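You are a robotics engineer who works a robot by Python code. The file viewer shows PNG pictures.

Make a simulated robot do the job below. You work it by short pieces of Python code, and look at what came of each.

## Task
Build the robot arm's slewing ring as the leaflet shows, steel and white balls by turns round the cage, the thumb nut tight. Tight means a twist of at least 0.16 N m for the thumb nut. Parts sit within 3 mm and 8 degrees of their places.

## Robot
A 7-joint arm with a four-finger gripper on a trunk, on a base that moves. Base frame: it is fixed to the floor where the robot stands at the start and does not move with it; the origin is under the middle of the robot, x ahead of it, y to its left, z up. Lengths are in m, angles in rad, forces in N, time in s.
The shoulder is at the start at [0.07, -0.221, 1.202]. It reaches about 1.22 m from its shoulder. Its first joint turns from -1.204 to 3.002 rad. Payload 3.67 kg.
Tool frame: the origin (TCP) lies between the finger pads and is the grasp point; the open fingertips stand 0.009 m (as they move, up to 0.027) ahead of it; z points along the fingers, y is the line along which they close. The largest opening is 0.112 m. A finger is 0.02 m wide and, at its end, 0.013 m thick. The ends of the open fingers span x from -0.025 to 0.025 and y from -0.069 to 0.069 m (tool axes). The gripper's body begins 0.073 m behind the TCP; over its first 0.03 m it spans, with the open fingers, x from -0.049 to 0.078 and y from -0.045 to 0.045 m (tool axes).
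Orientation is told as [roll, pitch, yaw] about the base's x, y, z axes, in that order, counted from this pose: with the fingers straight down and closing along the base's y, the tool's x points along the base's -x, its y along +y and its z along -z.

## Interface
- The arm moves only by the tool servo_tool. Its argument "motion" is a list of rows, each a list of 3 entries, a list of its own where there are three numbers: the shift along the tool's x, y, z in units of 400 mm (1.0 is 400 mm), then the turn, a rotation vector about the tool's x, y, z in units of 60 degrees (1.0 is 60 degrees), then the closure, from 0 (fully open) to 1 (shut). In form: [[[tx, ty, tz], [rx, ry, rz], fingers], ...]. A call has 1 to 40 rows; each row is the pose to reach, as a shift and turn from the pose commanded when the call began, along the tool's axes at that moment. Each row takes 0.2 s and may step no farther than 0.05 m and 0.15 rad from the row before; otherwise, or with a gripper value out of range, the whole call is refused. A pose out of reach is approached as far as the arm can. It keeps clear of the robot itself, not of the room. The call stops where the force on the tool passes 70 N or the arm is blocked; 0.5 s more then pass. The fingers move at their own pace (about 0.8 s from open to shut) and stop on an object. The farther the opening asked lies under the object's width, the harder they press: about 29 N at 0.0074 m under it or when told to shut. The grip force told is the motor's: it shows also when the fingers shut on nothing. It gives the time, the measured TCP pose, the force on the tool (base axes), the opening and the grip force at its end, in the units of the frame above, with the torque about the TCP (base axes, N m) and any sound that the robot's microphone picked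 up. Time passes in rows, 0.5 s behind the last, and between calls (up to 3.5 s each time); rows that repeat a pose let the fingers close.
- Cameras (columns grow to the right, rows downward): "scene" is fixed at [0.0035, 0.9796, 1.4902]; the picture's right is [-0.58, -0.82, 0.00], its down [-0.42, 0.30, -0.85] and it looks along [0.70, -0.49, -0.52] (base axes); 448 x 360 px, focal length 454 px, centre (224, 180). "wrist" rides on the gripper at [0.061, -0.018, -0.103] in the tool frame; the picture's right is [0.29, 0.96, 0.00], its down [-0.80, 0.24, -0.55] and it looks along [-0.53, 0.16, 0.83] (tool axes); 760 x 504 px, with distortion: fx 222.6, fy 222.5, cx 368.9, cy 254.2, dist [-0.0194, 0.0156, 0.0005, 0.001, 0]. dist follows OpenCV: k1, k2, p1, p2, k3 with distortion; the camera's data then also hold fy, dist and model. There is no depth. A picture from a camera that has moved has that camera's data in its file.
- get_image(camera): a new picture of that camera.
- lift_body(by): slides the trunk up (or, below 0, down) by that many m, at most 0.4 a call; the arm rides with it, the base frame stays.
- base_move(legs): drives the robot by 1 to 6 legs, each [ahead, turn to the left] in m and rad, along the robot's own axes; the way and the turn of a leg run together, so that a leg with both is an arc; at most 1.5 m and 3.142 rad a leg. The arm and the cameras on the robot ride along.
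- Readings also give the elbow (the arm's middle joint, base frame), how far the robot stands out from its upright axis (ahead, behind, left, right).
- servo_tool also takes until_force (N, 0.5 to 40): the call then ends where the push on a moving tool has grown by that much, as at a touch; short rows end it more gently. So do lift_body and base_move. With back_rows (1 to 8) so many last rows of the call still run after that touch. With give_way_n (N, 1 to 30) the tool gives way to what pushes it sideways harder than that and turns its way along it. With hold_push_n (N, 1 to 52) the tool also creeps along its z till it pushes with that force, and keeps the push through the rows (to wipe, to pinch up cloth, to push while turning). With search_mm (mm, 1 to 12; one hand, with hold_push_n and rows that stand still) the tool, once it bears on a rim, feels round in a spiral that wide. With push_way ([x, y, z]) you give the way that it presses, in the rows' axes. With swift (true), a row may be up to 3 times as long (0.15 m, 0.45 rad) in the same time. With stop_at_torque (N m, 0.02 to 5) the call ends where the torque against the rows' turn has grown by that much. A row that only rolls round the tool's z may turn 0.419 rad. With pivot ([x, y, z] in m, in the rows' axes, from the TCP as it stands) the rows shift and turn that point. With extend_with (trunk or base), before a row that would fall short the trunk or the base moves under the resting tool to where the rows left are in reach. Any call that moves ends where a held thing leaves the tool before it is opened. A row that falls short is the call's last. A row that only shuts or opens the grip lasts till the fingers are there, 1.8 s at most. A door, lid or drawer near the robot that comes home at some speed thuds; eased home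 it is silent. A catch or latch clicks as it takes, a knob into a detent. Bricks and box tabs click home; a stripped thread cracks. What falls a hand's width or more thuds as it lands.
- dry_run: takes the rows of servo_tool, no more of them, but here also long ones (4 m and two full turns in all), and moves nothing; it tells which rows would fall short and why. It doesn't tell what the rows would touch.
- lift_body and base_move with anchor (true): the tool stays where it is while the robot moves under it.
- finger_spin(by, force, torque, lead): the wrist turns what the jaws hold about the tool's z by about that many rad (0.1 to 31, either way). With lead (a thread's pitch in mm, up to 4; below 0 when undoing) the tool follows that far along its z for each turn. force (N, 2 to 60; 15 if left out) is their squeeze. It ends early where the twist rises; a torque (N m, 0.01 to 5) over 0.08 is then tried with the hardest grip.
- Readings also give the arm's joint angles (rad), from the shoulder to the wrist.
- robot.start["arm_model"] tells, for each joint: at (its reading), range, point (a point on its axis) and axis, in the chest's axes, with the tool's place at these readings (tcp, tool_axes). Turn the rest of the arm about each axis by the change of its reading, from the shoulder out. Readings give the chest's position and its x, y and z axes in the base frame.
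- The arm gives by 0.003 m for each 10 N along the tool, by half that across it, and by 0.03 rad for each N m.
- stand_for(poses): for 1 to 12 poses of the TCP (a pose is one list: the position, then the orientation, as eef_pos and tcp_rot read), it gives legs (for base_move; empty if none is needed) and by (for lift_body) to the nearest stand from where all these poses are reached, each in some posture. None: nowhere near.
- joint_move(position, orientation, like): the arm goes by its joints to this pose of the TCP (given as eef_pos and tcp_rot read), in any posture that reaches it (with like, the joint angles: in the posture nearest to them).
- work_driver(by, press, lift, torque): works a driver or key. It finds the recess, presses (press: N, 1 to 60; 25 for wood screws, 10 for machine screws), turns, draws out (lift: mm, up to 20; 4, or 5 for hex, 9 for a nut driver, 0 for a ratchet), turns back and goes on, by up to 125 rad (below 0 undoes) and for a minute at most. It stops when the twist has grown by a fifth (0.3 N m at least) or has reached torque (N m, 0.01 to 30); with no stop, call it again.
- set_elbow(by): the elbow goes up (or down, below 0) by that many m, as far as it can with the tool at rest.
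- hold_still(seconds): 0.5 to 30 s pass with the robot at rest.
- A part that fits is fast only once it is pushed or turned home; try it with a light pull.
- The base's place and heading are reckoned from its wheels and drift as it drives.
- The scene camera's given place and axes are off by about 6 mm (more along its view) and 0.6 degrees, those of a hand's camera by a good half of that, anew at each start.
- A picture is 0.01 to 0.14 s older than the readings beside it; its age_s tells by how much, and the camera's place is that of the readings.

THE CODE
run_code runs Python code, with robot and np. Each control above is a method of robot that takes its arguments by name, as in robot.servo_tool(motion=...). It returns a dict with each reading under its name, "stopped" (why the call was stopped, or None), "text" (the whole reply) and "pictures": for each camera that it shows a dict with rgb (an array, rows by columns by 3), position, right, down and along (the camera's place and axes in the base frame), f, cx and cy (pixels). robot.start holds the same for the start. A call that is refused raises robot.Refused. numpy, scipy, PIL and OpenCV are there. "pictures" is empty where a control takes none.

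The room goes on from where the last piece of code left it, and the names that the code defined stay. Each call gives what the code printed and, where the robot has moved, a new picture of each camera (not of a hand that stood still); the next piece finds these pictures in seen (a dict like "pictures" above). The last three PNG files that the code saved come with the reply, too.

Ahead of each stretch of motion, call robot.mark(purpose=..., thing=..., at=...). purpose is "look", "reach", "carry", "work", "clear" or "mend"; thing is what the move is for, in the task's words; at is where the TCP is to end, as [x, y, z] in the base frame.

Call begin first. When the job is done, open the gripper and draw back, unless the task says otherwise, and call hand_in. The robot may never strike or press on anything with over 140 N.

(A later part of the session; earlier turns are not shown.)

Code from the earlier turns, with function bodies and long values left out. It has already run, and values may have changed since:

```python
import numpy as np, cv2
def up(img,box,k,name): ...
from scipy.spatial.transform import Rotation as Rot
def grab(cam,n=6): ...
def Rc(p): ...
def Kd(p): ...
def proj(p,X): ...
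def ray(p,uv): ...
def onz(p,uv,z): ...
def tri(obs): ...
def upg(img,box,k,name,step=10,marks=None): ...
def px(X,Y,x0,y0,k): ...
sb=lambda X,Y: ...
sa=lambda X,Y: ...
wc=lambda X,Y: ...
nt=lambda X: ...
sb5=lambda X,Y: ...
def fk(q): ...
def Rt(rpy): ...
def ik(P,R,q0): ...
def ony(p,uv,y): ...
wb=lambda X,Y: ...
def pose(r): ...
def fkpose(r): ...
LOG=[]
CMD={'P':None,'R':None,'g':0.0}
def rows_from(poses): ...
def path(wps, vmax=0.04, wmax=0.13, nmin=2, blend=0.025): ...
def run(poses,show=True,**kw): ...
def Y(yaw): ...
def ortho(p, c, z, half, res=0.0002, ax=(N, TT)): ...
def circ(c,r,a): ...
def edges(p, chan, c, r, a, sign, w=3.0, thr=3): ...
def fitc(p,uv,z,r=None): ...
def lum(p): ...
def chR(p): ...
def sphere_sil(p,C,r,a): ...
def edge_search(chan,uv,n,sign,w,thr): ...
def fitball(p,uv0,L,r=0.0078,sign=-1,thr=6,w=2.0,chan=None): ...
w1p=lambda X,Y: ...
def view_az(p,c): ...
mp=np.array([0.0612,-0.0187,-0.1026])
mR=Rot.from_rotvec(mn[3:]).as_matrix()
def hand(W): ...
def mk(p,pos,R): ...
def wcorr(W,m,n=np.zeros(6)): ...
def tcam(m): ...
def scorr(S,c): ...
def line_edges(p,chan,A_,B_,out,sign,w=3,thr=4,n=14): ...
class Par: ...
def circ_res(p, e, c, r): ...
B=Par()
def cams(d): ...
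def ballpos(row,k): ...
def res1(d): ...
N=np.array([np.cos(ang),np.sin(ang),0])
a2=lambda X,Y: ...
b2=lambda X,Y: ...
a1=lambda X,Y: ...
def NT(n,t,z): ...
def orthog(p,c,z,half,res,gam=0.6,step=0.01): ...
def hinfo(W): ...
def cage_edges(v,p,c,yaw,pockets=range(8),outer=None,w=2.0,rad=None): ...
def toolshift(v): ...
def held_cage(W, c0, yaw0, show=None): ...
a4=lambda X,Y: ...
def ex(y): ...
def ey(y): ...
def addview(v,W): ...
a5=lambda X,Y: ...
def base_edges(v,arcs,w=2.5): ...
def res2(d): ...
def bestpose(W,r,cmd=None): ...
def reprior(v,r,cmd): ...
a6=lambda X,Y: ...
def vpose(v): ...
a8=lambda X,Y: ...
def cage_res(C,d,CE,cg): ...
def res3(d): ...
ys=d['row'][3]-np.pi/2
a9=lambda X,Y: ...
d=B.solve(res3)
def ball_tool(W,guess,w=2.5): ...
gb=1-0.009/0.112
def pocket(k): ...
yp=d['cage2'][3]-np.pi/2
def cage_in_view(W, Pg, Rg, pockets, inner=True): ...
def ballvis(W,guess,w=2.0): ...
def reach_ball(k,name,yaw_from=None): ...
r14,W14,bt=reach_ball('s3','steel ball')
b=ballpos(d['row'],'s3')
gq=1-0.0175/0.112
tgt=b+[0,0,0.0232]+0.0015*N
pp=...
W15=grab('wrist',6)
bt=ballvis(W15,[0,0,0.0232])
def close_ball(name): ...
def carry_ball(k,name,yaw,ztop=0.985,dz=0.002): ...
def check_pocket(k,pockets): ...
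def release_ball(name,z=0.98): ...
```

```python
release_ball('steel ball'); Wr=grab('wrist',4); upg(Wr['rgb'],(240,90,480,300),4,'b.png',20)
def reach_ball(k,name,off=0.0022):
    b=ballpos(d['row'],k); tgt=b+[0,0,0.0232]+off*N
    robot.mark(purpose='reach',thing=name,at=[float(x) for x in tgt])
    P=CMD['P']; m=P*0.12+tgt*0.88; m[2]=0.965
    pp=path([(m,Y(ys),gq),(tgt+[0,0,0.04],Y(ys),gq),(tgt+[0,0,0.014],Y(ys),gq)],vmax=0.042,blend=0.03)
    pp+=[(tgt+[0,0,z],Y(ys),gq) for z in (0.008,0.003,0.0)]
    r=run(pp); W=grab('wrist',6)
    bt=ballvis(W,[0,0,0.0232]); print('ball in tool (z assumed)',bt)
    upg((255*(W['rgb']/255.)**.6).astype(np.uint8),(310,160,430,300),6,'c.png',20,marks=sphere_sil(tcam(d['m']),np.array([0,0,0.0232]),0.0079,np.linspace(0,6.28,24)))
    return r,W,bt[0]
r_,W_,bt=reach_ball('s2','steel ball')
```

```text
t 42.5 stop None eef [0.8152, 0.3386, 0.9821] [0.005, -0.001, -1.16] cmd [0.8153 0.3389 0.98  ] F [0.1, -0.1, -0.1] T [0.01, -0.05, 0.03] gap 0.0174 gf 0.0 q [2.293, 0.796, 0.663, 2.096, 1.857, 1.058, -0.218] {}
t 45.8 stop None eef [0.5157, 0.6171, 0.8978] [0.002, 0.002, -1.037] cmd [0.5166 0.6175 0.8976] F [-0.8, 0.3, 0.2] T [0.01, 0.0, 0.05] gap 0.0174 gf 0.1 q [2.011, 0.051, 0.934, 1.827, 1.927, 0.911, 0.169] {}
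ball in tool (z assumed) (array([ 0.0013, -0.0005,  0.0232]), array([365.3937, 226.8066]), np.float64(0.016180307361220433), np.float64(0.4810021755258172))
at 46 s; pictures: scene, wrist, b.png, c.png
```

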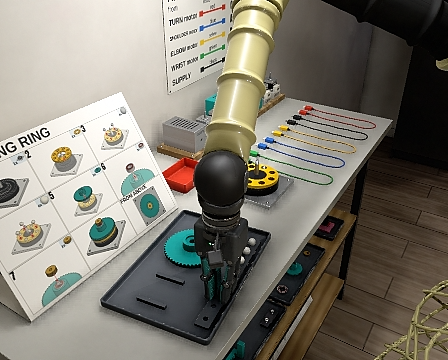

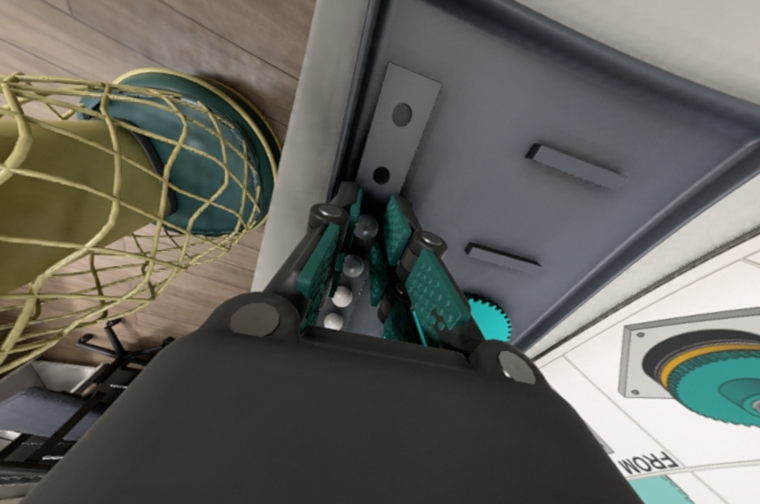

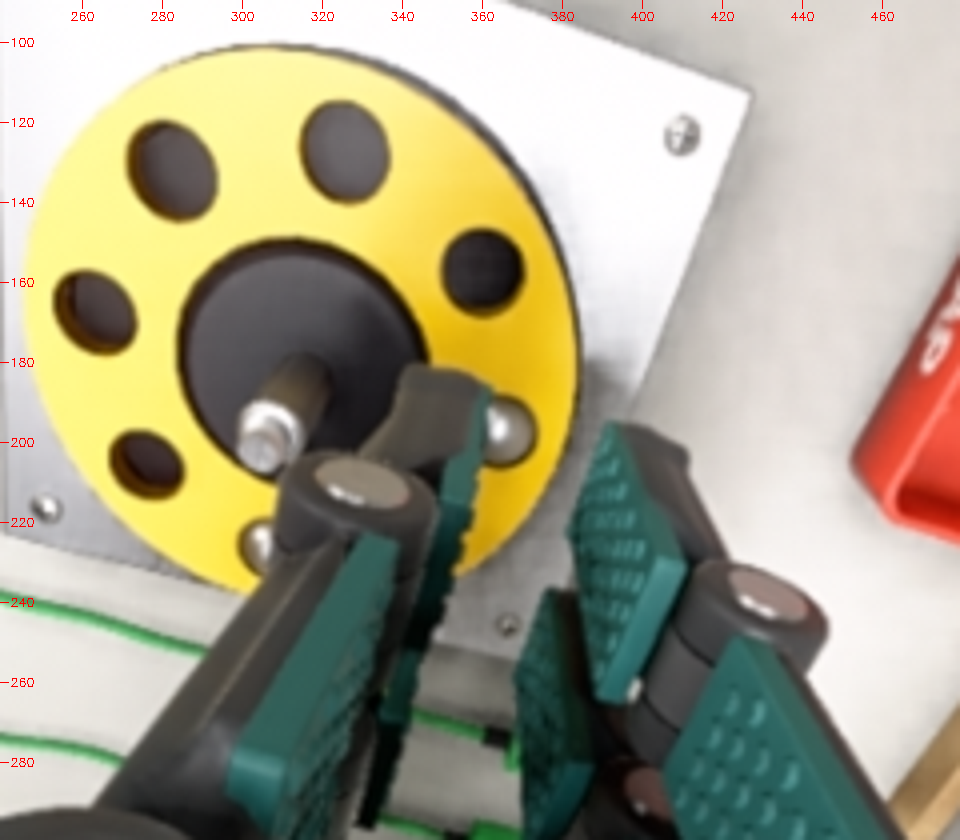

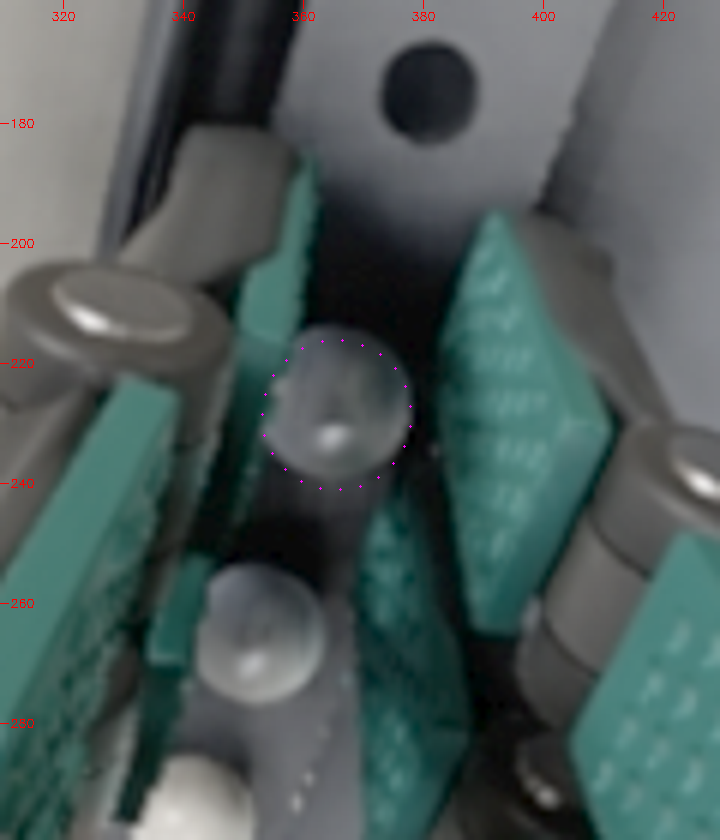

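```python
def close_ball(name,bt):
    P=toolshift([0.8*bt[0],0.5*bt[1],0]); robot.mark(purpose='reach',thing=name,at=[float(x) for x in P])
    rows=[(P,CMD['R'],gq)] if np.linalg.norm(bt[:2])>0.001 else []
    if not rows: P=CMD['P'].copy()
    r=run(rows+[(P,CMD['R'],gb)]); assert 0.0108<r['finger_gap']<0.0145 and r['gripper_force']>4, 'grip'
    return r
close_ball('steel ball',bt); carry_ball(4,'steel ball',yp,ztop=0.98)
err,Wc=check_pocket(4,[1,2,3,7])
```

```text
t 46.7 stop None eef [0.5152, 0.6176, 0.8979] [0.002, 0.002, -1.037] cmd [0.5159 0.6182 0.8976] F [-0.1, 0.1, 0.2] T [-0.01, -0.03, 0.0] gap 0.0118 gf 11.9 q [2.011, 0.051, 0.934, 1.827, 1.927, 0.911, 0.169] {}
t 50.4 stop None eef [0.7374, 0.3044, 0.9287] [0.001, 0.0, -1.16] cmd [0.7381 0.3056 0.9286] F [0.2, 0.3, 2.2] T [-0.01, -0.01, 0.01] gap 0.0118 gf 11.3 q [2.274, 0.763, 0.595, 2.276, 1.705, 0.935, 0.007] {}
  cam/eef/fk - cmd [array([-0.2,  0.2, -0.2]), array([-0.7, -1.2,  0.1]), array([-0.9, -0.3,  0.3])]
hand-cmd [ 0.6341  0.3373 -0.0108] dyaw 0.003 sd 0.11 n 50 pocket - tip [-0.6511 -0.3523 -1.9892]
at 50 s; pictures: scene, wrist, a.png
```

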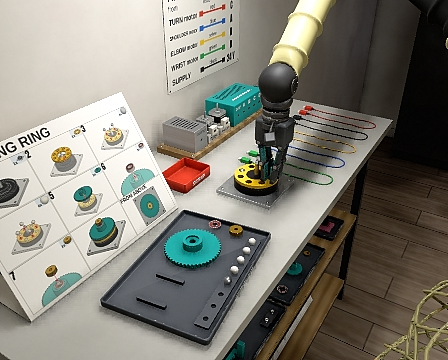

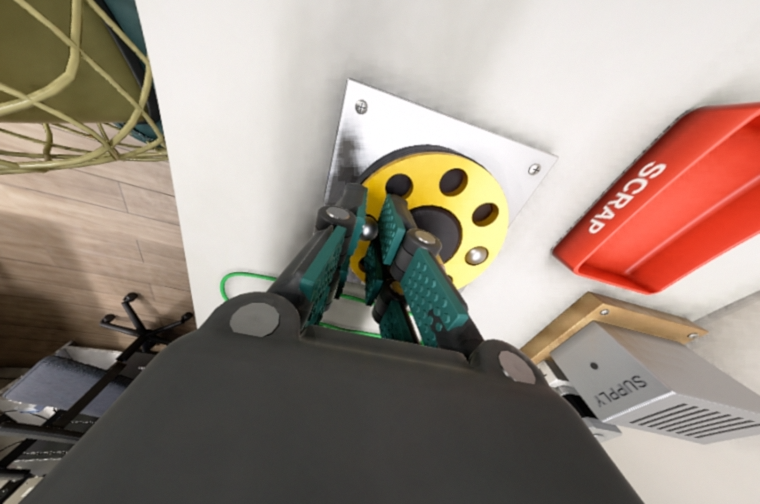

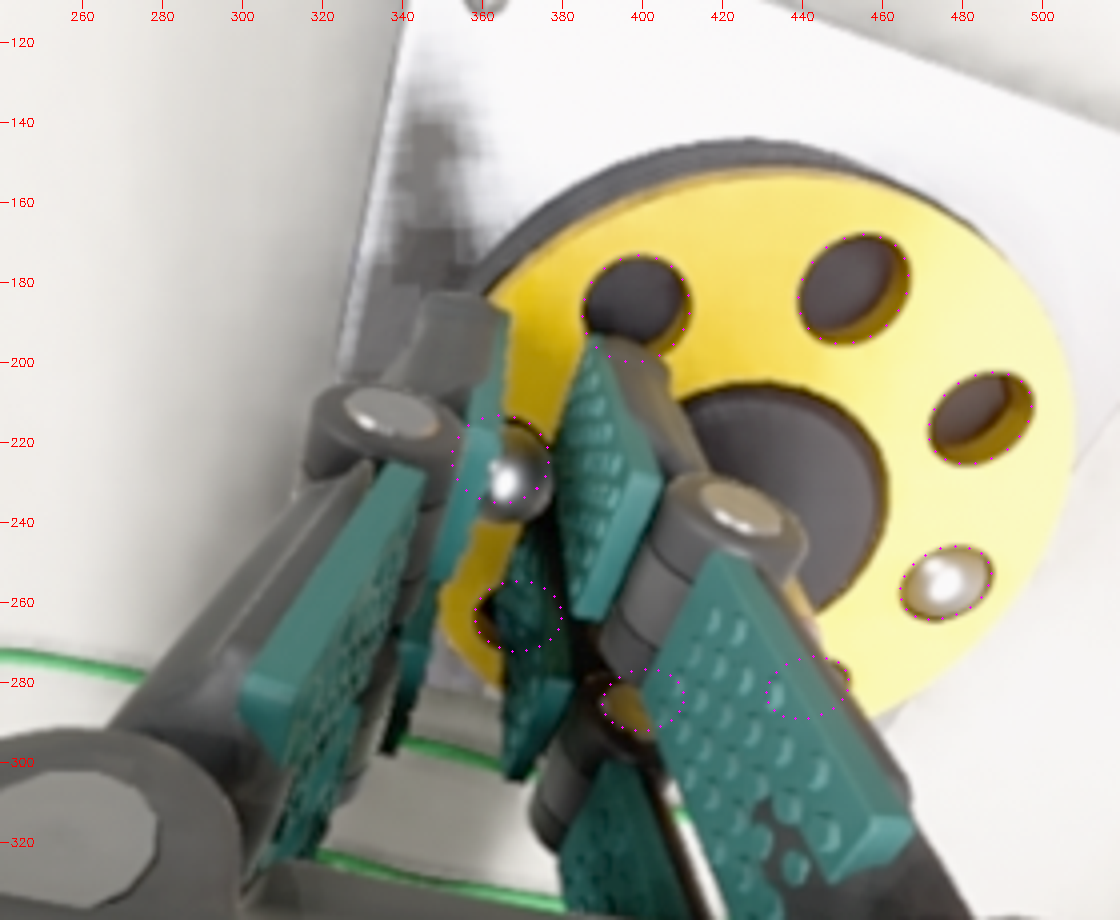

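```python
release_ball('steel ball',0.97); Wr=grab('wrist',4); upg(Wr['rgb'],(290,90,530,300),4,'b.png',20)
r_,W_,bt=reach_ball('s1','steel ball')
```

```text
t 52.0 stop None eef [0.7378, 0.3056, 0.9693] [0.001, 0.0, -1.16] cmd [0.7381 0.3056 0.97  ] F [0.2, -0.4, 0.0] T [-0.01, -0.02, -0.01] gap 0.0177 gf 0.1 q [2.344, 0.784, 0.62, 2.283, 1.785, 0.99, -0.038] {}
t 55.1 stop None eef [0.5318, 0.5922, 0.8978] [0.003, -0.003, -1.036] cmd [0.5328 0.59   0.8976] F [-0.7, 0.2, -1.0] T [0.01, -0.01, 0.04] gap 0.0177 gf 0.0 q [2.023, 0.099, 0.916, 1.887, 1.897, 0.902, 0.178] {}
ball in tool (z assumed) (array([ 0.0004, -0.0014,  0.0232]), array([363.5737, 227.5727]), np.float64(0.016133896954093115), np.float64(0.3380739659084061))
at 55 s; pictures: scene, wrist, b.png, c.png
```

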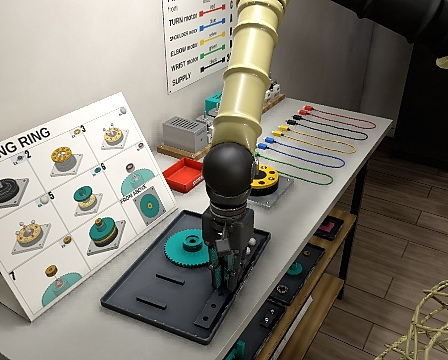

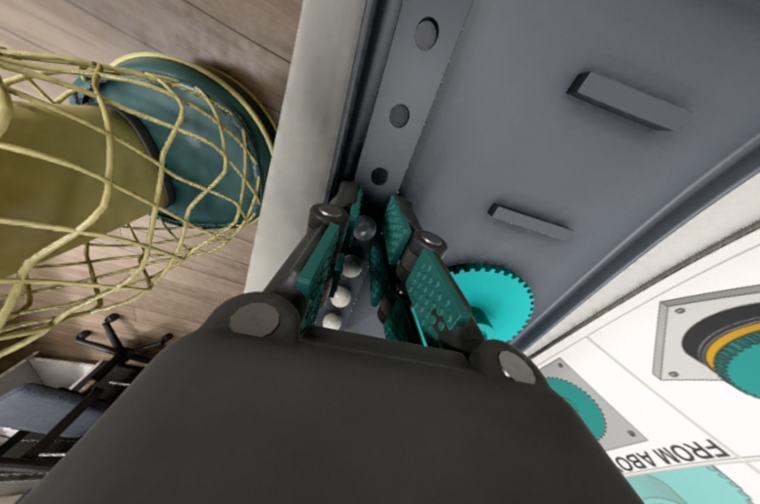

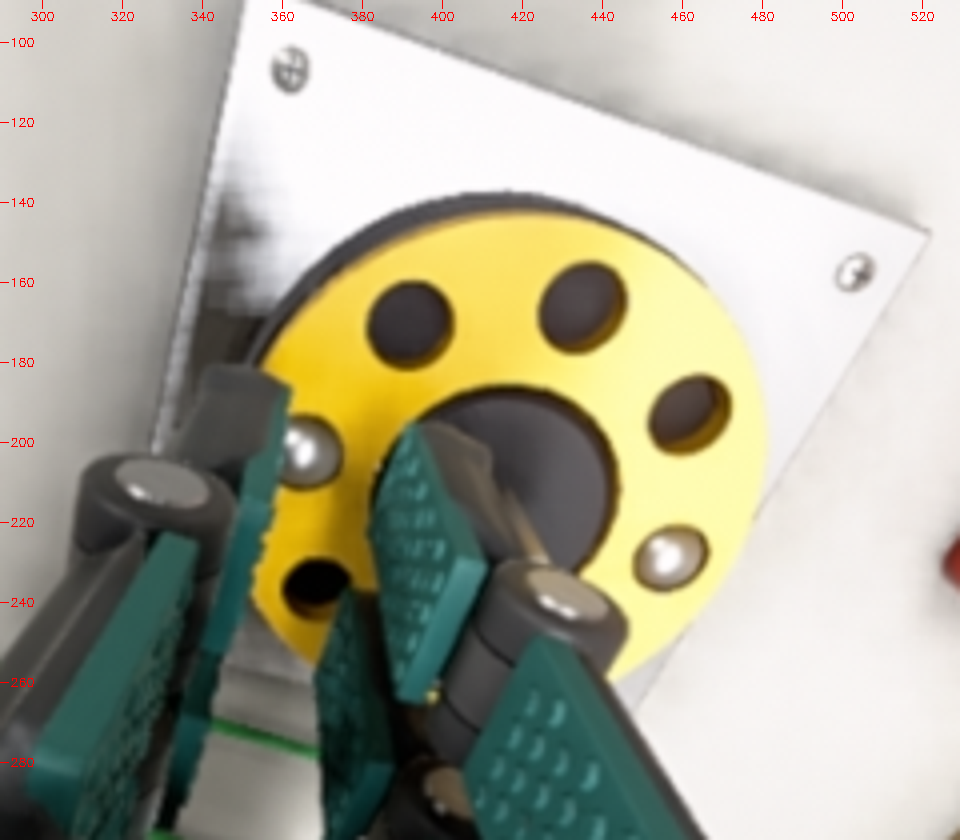

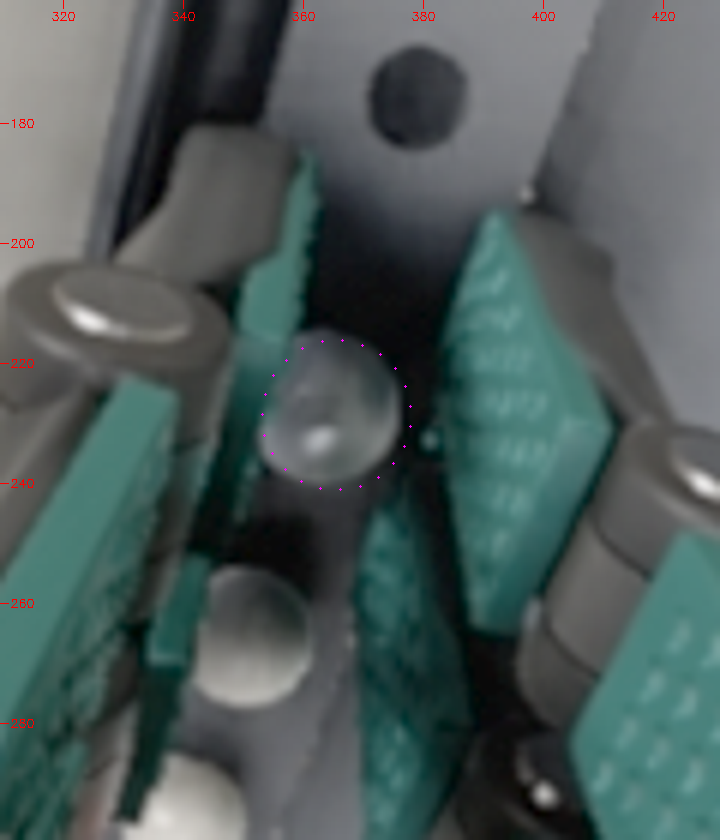

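```python
close_ball('steel ball',bt); carry_ball(2,'steel ball',yp,ztop=0.965,dz=0.0025)
err,Wc=check_pocket(2,[1,3,5,7])
```

```text
t 56.0 stop None eef [0.5304, 0.5911, 0.898] [0.003, -0.003, -1.036] cmd [0.532  0.5899 0.8976] F [0.5, 0.5, -0.9] T [0.0, 0.01, 0.0] gap 0.0118 gf 11.5 q [2.023, 0.099, 0.916, 1.887, 1.897, 0.901, 0.18] {}
t 59.5 stop None eef [0.7591, 0.3617, 0.9297] [-0.001, -0.001, -1.161] cmd [0.76   0.3608 0.9291] F [1.0, 1.0, 0.1] T [0.03, -0.01, 0.0] gap 0.0118 gf 11.8 q [2.208, 0.691, 0.663, 2.149, 1.777, 0.946, -0.047] {}
  cam/eef/fk - cmd [array([-0.6, -0.3, -1. ]), array([-0.9,  0.9,  0.6]), array([-1.5, -0.7,  0.4])]
hand-cmd [-1.3836  0.63    0.386 ] dyaw 0.039 sd 0.28 n 24 pocket - tip [ 1.4079 -0.6074 -2.886 ]
at 59 s; pictures: scene, wrist, a.png
```

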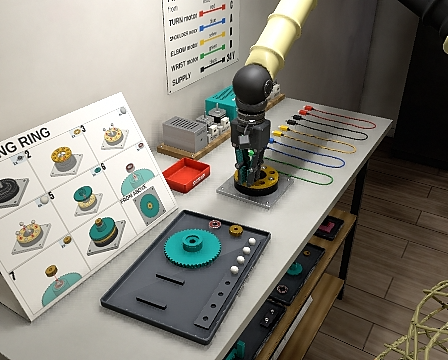

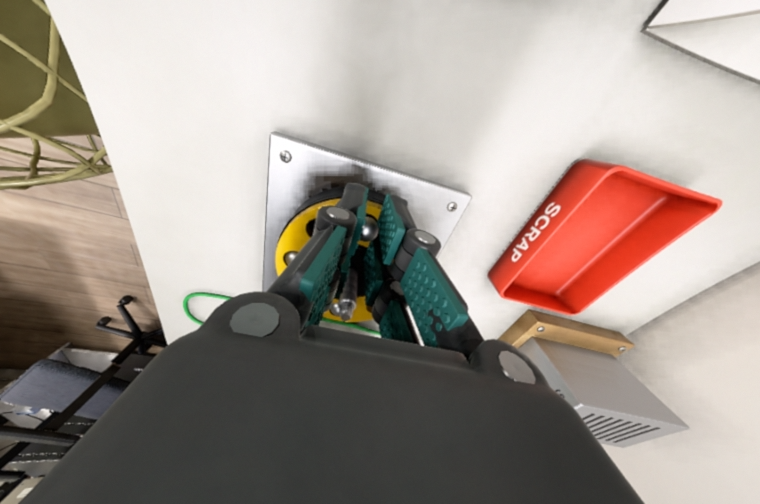

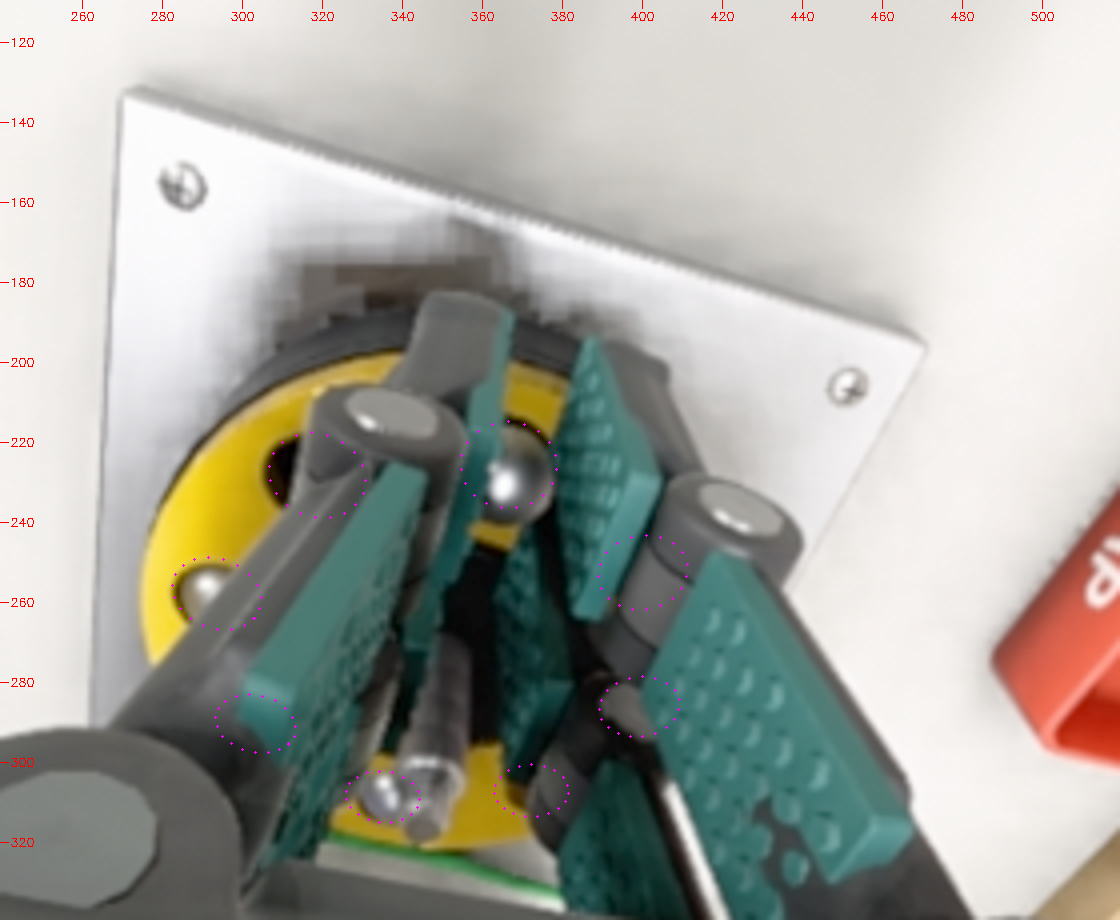

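```python
release_ball('steel ball',0.965); Wr=grab('wrist',4); upg(Wr['rgb'],(240,110,480,320),4,'b.png',20)
r_,W_,bt=reach_ball('w4','white ball',off=0.0016)
C=cams(B.v)
print('leaflet corners',onz(C['S0'],[(177.6,208.6)],0.86),tri([(C['S0'],np.array([120.6,91.5])),(C['W1'],np.array([61.5,371.]))]))
```

```text
t 61.1 stop None eef [0.7582, 0.3608, 0.9666] [-0.001, -0.001, -1.161] cmd [0.76   0.3608 0.965 ] F [0.3, 0.3, -0.6] T [-0.01, 0.0, 0.0] gap 0.0168 gf 0.0 q [2.262, 0.709, 0.686, 2.155, 1.836, 0.993, -0.079] {}
t 64.1 stop None eef [0.5474, 0.5626, 0.8975] [0.005, -0.002, -1.035] cmd [0.5485 0.5622 0.8976] F [-0.6, 0.2, 1.1] T [-0.01, -0.01, -0.01] gap 0.0168 gf 0.0 q [2.039, 0.15, 0.895, 1.948, 1.864, 0.887, 0.19] {}
ball in tool (z assumed) (array([ 0.0004, -0.0004,  0.0232]), array([365.1486, 228.0503]), np.float64(0.016498398526051134), np.float64(0.27297945964668446))
leaflet corners [[0.808  0.5375 0.86  ]] (array([0.9479, 0.5875, 1.1228]), [array([0.04, 0.22]), array([-0.49,  0.33])])
at 64 s; pictures: scene, wrist, b.png, c.png
```

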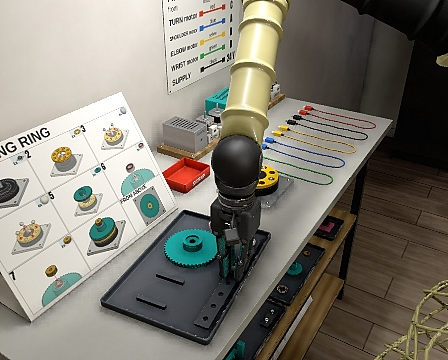

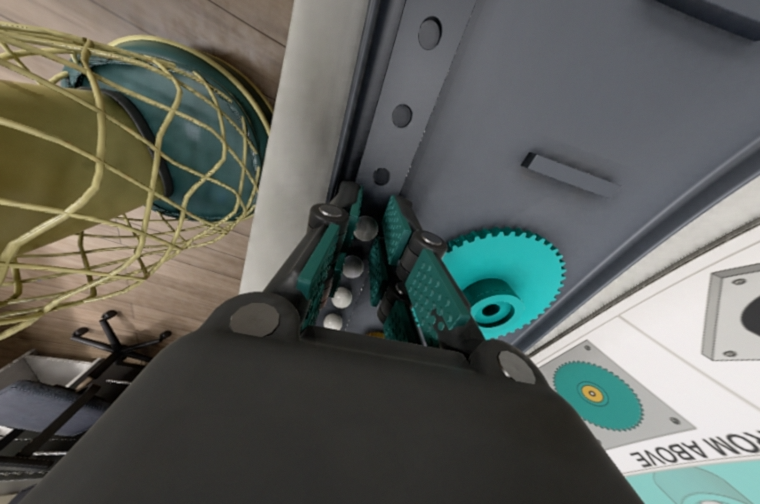

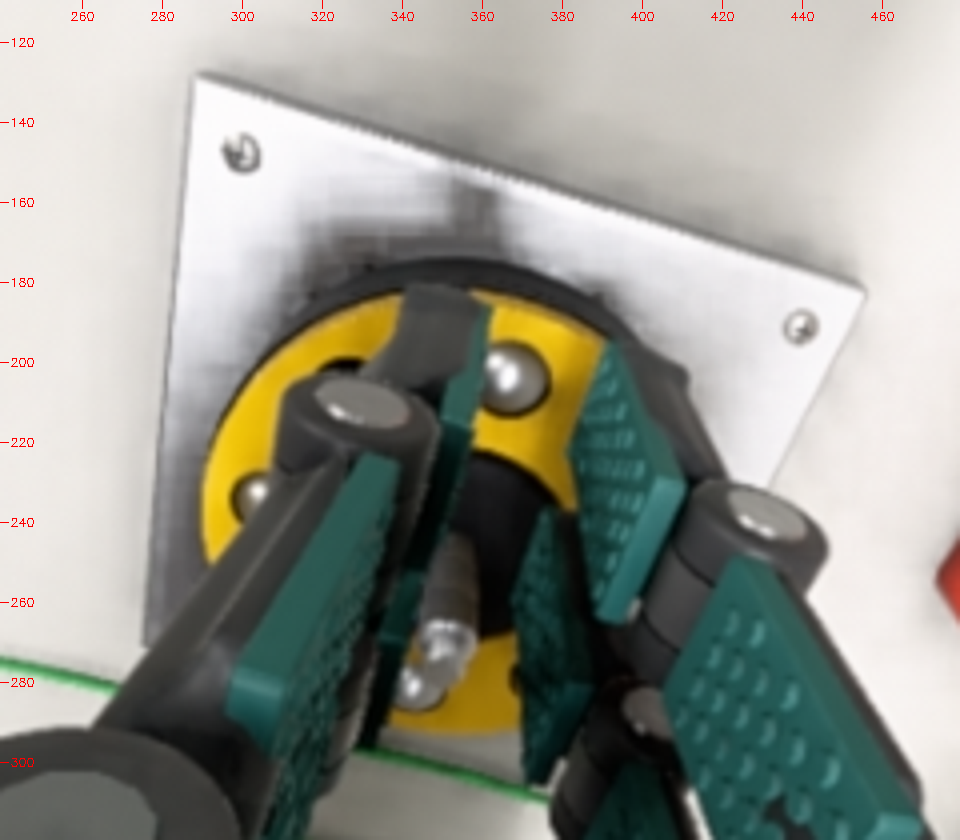

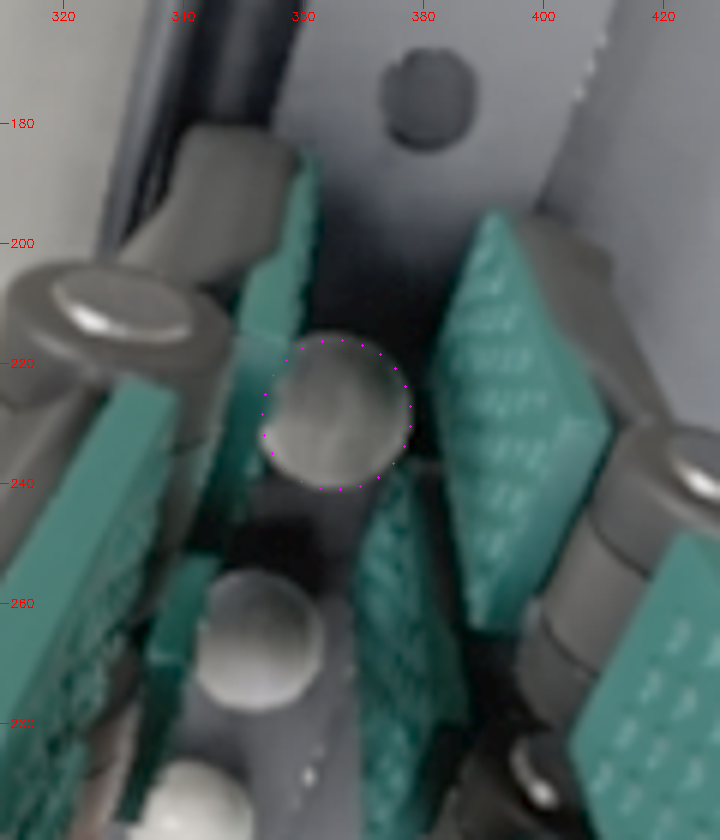

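```python
close_ball('white ball',bt); carry_ball(7,'white ball',yp+np.pi/4,dz=0.0025)
err,Wc=check_pocket(7,[1,3,5])
```

```text
t 65.0 stop None eef [0.5473, 0.5624, 0.8967] [0.005, -0.002, -1.035] cmd [0.5485 0.5622 0.8976] F [0.4, 0.5, 0.2] T [-0.02, 0.06, -0.01] gap 0.012 gf 11.7 q [2.04, 0.152, 0.895, 1.95, 1.864, 0.887, 0.19] {}
t 68.4 stop None eef [0.815, 0.3066, 0.9296] [0.001, 0.002, -0.374] cmd [0.8157 0.3068 0.9291] F [0.4, 0.1, 0.4] T [0.0, -0.02, 0.04] gap 0.012 gf 11.2 q [2.189, 0.894, 0.695, 2.14, 1.712, 1.072, -0.962] {}
  cam/eef/fk - cmd [array([-1.8,  0.6, -0.1]), array([-0.7, -0.2,  0.5]), array([-0.6, -0.5,  1.5])]
hand-cmd [-0.959   0.1246  2.0222] dyaw -0.004 sd 0.22 n 46 pocket - tip [ 0.9824 -0.1488 -4.5223]
at 68 s; pictures: scene, wrist, a.png
```

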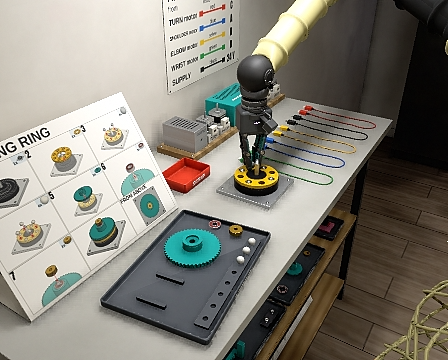

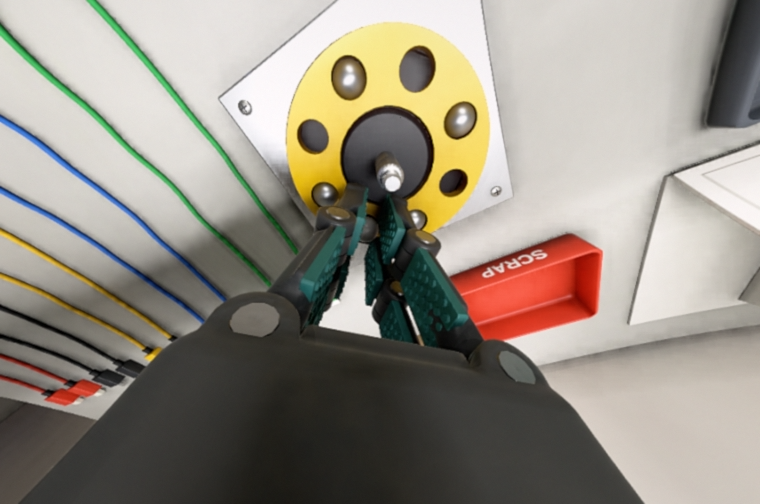

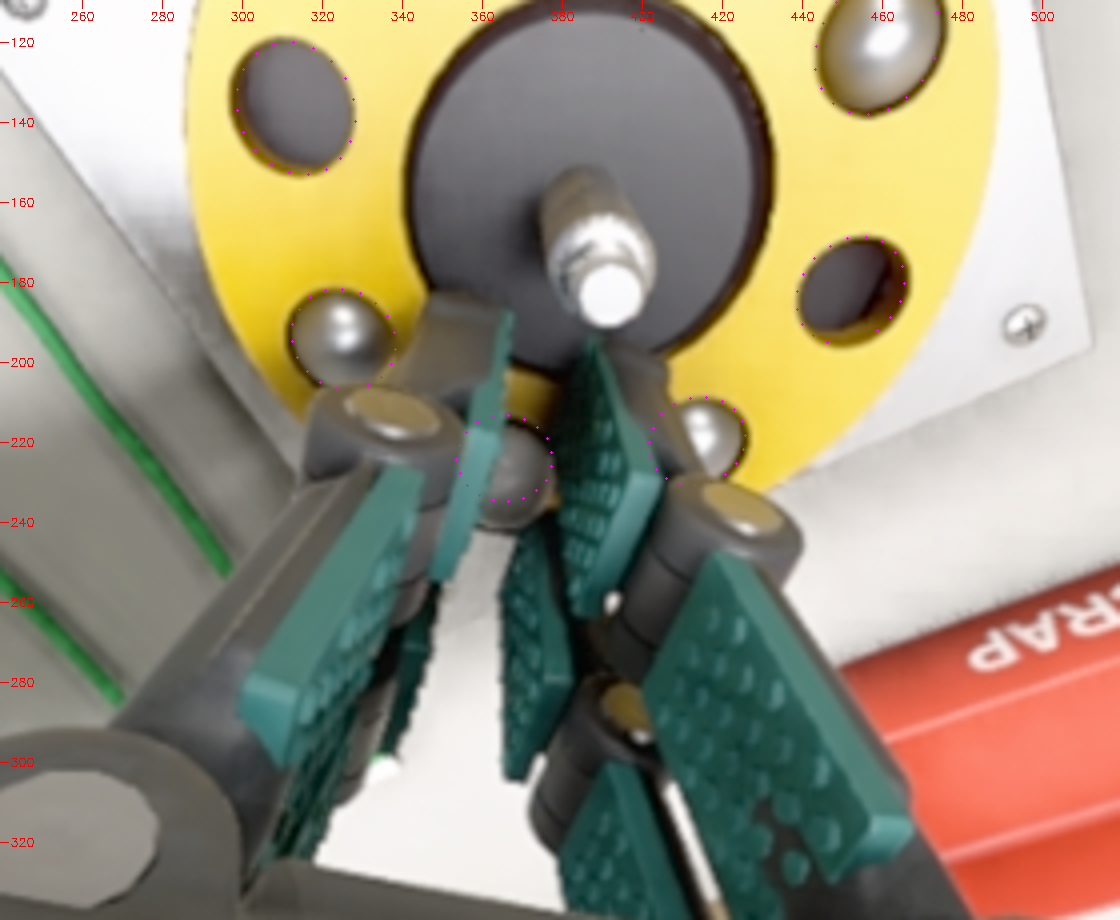

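```python
release_ball('white ball',0.985); Wr=grab('wrist',4); upg(Wr['rgb'],(270,40,510,250),4,'b.png',20)
r_,W_,bt=reach_ball('w3','white ball',off=0.0016)
```

```text
t 70.1 stop None eef [0.8152, 0.306, 0.9845] [0.004, 0.001, -0.383] cmd [0.8157 0.3068 0.985 ] F [0.6, -0.1, 0.8] T [-0.02, 0.0, -0.03] gap 0.0172 gf 0.1 q [2.272, 0.915, 0.723, 2.147, 1.794, 1.145, -0.99] {}
t 73.2 stop None eef [0.5635, 0.5343, 0.8968] [-0.004, 0.002, -1.036] cmd [0.5647 0.5347 0.8976] F [0.0, -0.3, -0.1] T [-0.02, 0.04, 0.0] gap 0.0172 gf 0.0 q [2.056, 0.206, 0.873, 2.004, 1.845, 0.873, 0.182] {}
ball in tool (z assumed) (array([0.001 , 0.0004, 0.0232]), array([366.5163, 227.5132]), np.float64(0.016480669894066775), np.float64(0.3233382370837776))
at 73 s; pictures: scene, wrist, b.png, c.png
```

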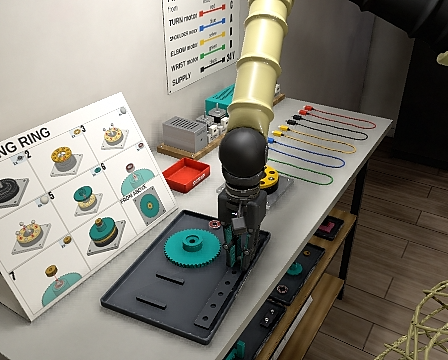

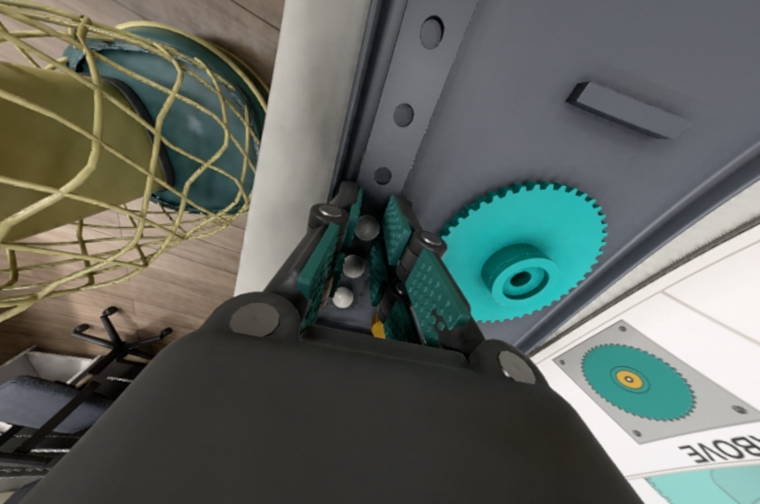

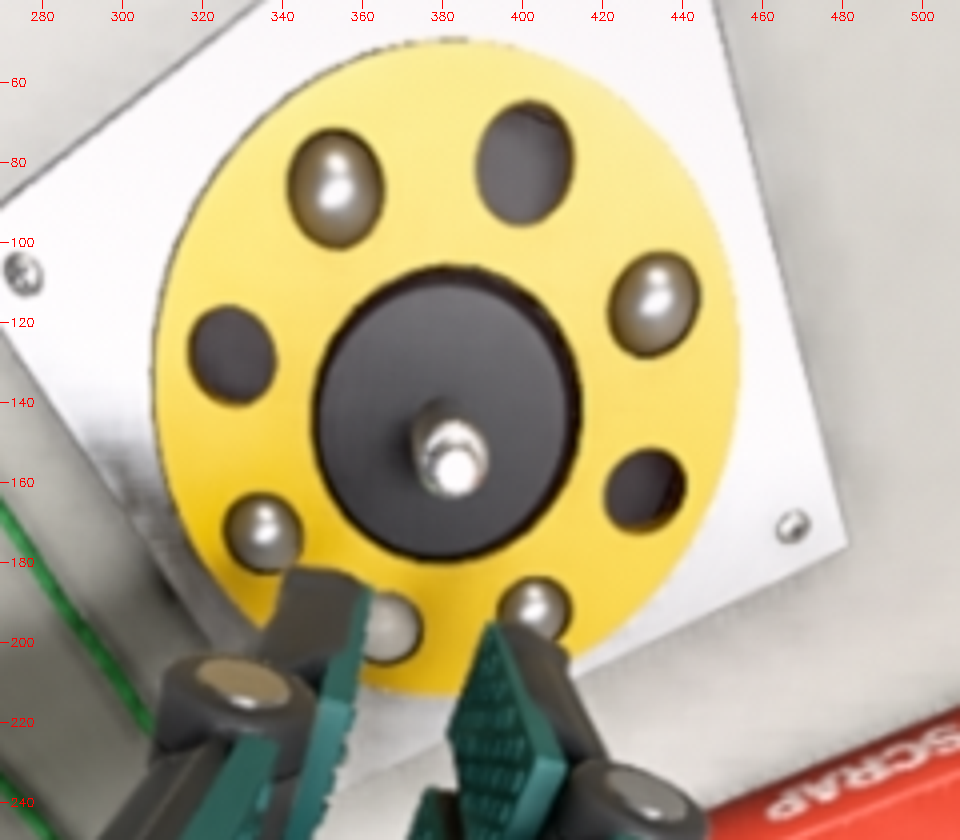

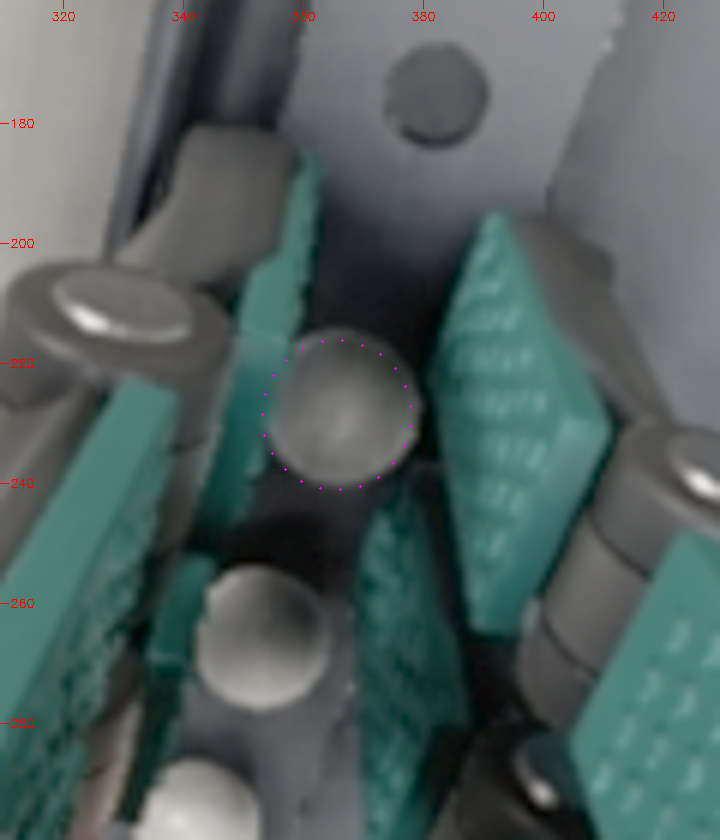

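```python
close_ball('white ball',bt); carry_ball(5,'white ball',yp-np.pi/4,dz=0.002)
err,Wc=check_pocket(5,[1,3])
```

```text
t 74.1 stop None eef [0.5631, 0.5349, 0.8977] [-0.004, 0.002, -1.036] cmd [0.5645 0.5354 0.8976] F [-0.7, 0.0, 0.7] T [-0.01, 0.01, -0.02] gap 0.0118 gf 11.6 q [2.054, 0.206, 0.873, 2.002, 1.847, 0.873, 0.18] {}
t 77.4 stop None eef [0.7621, 0.2827, 0.9281] [-0.001, 0.002, -1.947] cmd [0.7612 0.2832 0.9286] F [0.3, -0.5, 0.2] T [0.01, 0.01, 0.01] gap 0.0118 gf 11.0 q [2.363, 0.759, 0.468, 2.271, 1.744, 0.867, 0.703] {}
  cam/eef/fk - cmd [array([ 0.6, -0. , -0.2]), array([ 0.9, -0.5, -0.5]), array([1.1, 0.5, 0.4])]
hand-cmd [1.2139 0.5538 2.6441] dyaw -0.002 sd 0.13 n 32 pocket - tip [-1.1952 -0.6592 -4.6443]
at 77 s; pictures: scene, wrist, a.png
```

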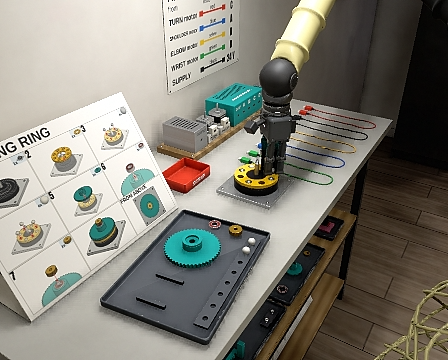

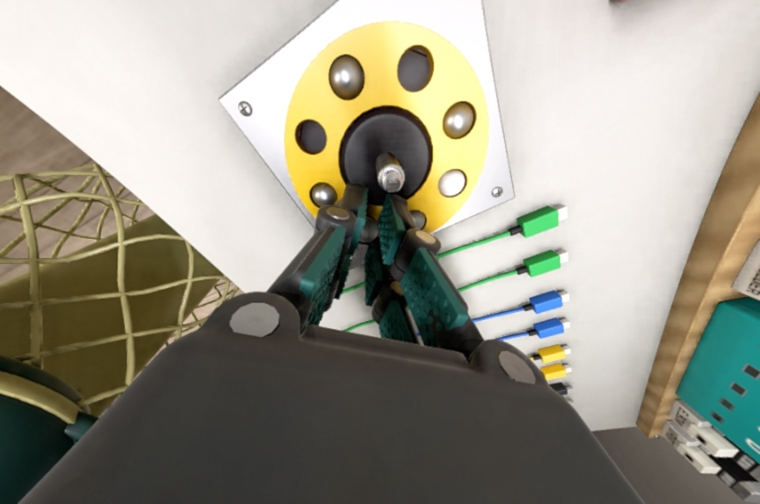

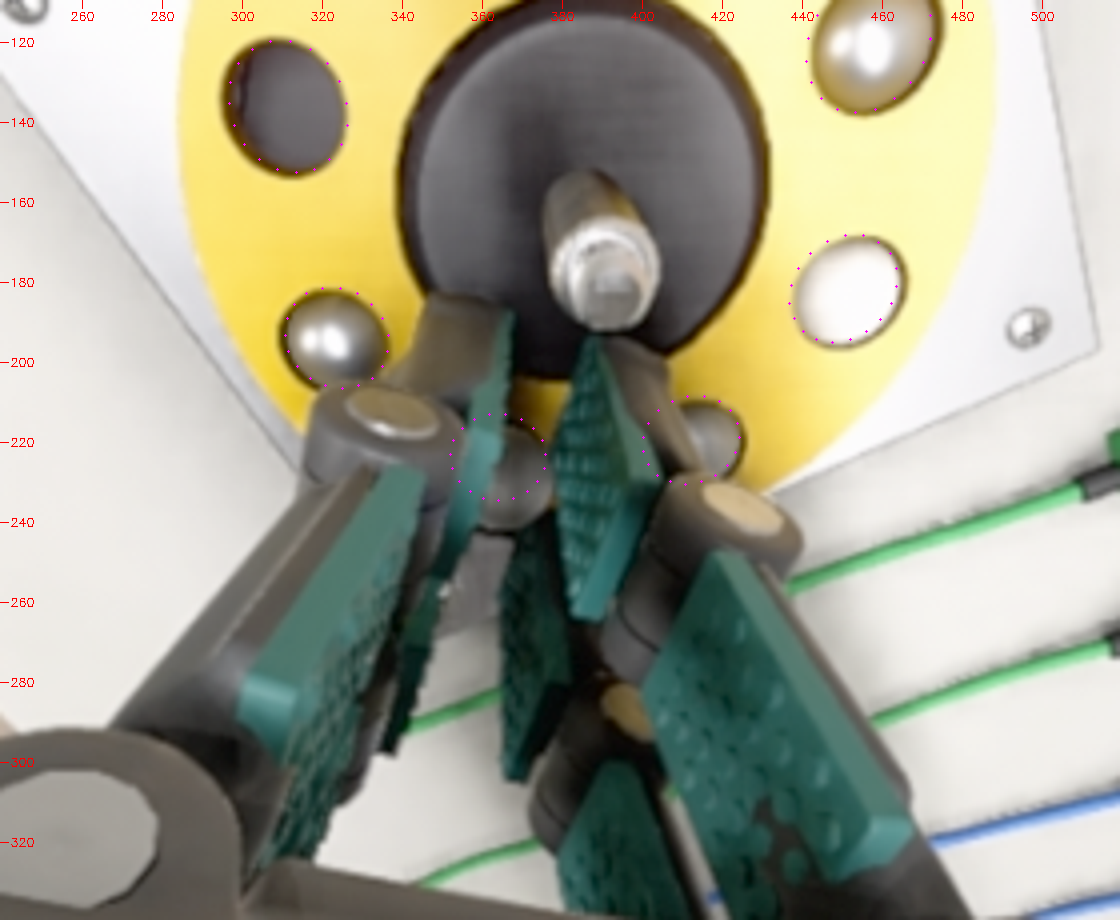

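```python
release_ball('white ball',0.985); Wr=grab('wrist',4); upg(Wr['rgb'],(270,40,510,250),4,'b.png',20)
r_,W_,bt=reach_ball('w2','white ball',off=0.0018)
```

```text
t 79.2 stop None eef [0.7601, 0.2835, 0.9859] [-0.003, 0.004, -1.947] cmd [0.7612 0.2832 0.985 ] F [-0.5, -0.1, -0.6] T [-0.02, -0.03, -0.01] gap 0.0172 gf 0.1 q [2.463, 0.789, 0.497, 2.279, 1.854, 0.951, 0.639] {}
t 82.5 stop None eef [0.5806, 0.5089, 0.8985] [0.003, 0.0, -1.032] cmd [0.5811 0.5073 0.8976] F [0.6, 0.1, -0.3] T [-0.01, 0.02, -0.01] gap 0.0172 gf 0.0 q [2.073, 0.255, 0.845, 2.054, 1.815, 0.86, 0.183] {}
ball in tool (z assumed) (array([ 0.0004, -0.0003,  0.0232]), array([365.2172, 228.0103]), np.float64(0.01635709399404169), np.float64(0.3178339611468951))
at 82 s; pictures: scene, wrist, b.png, c.png
```

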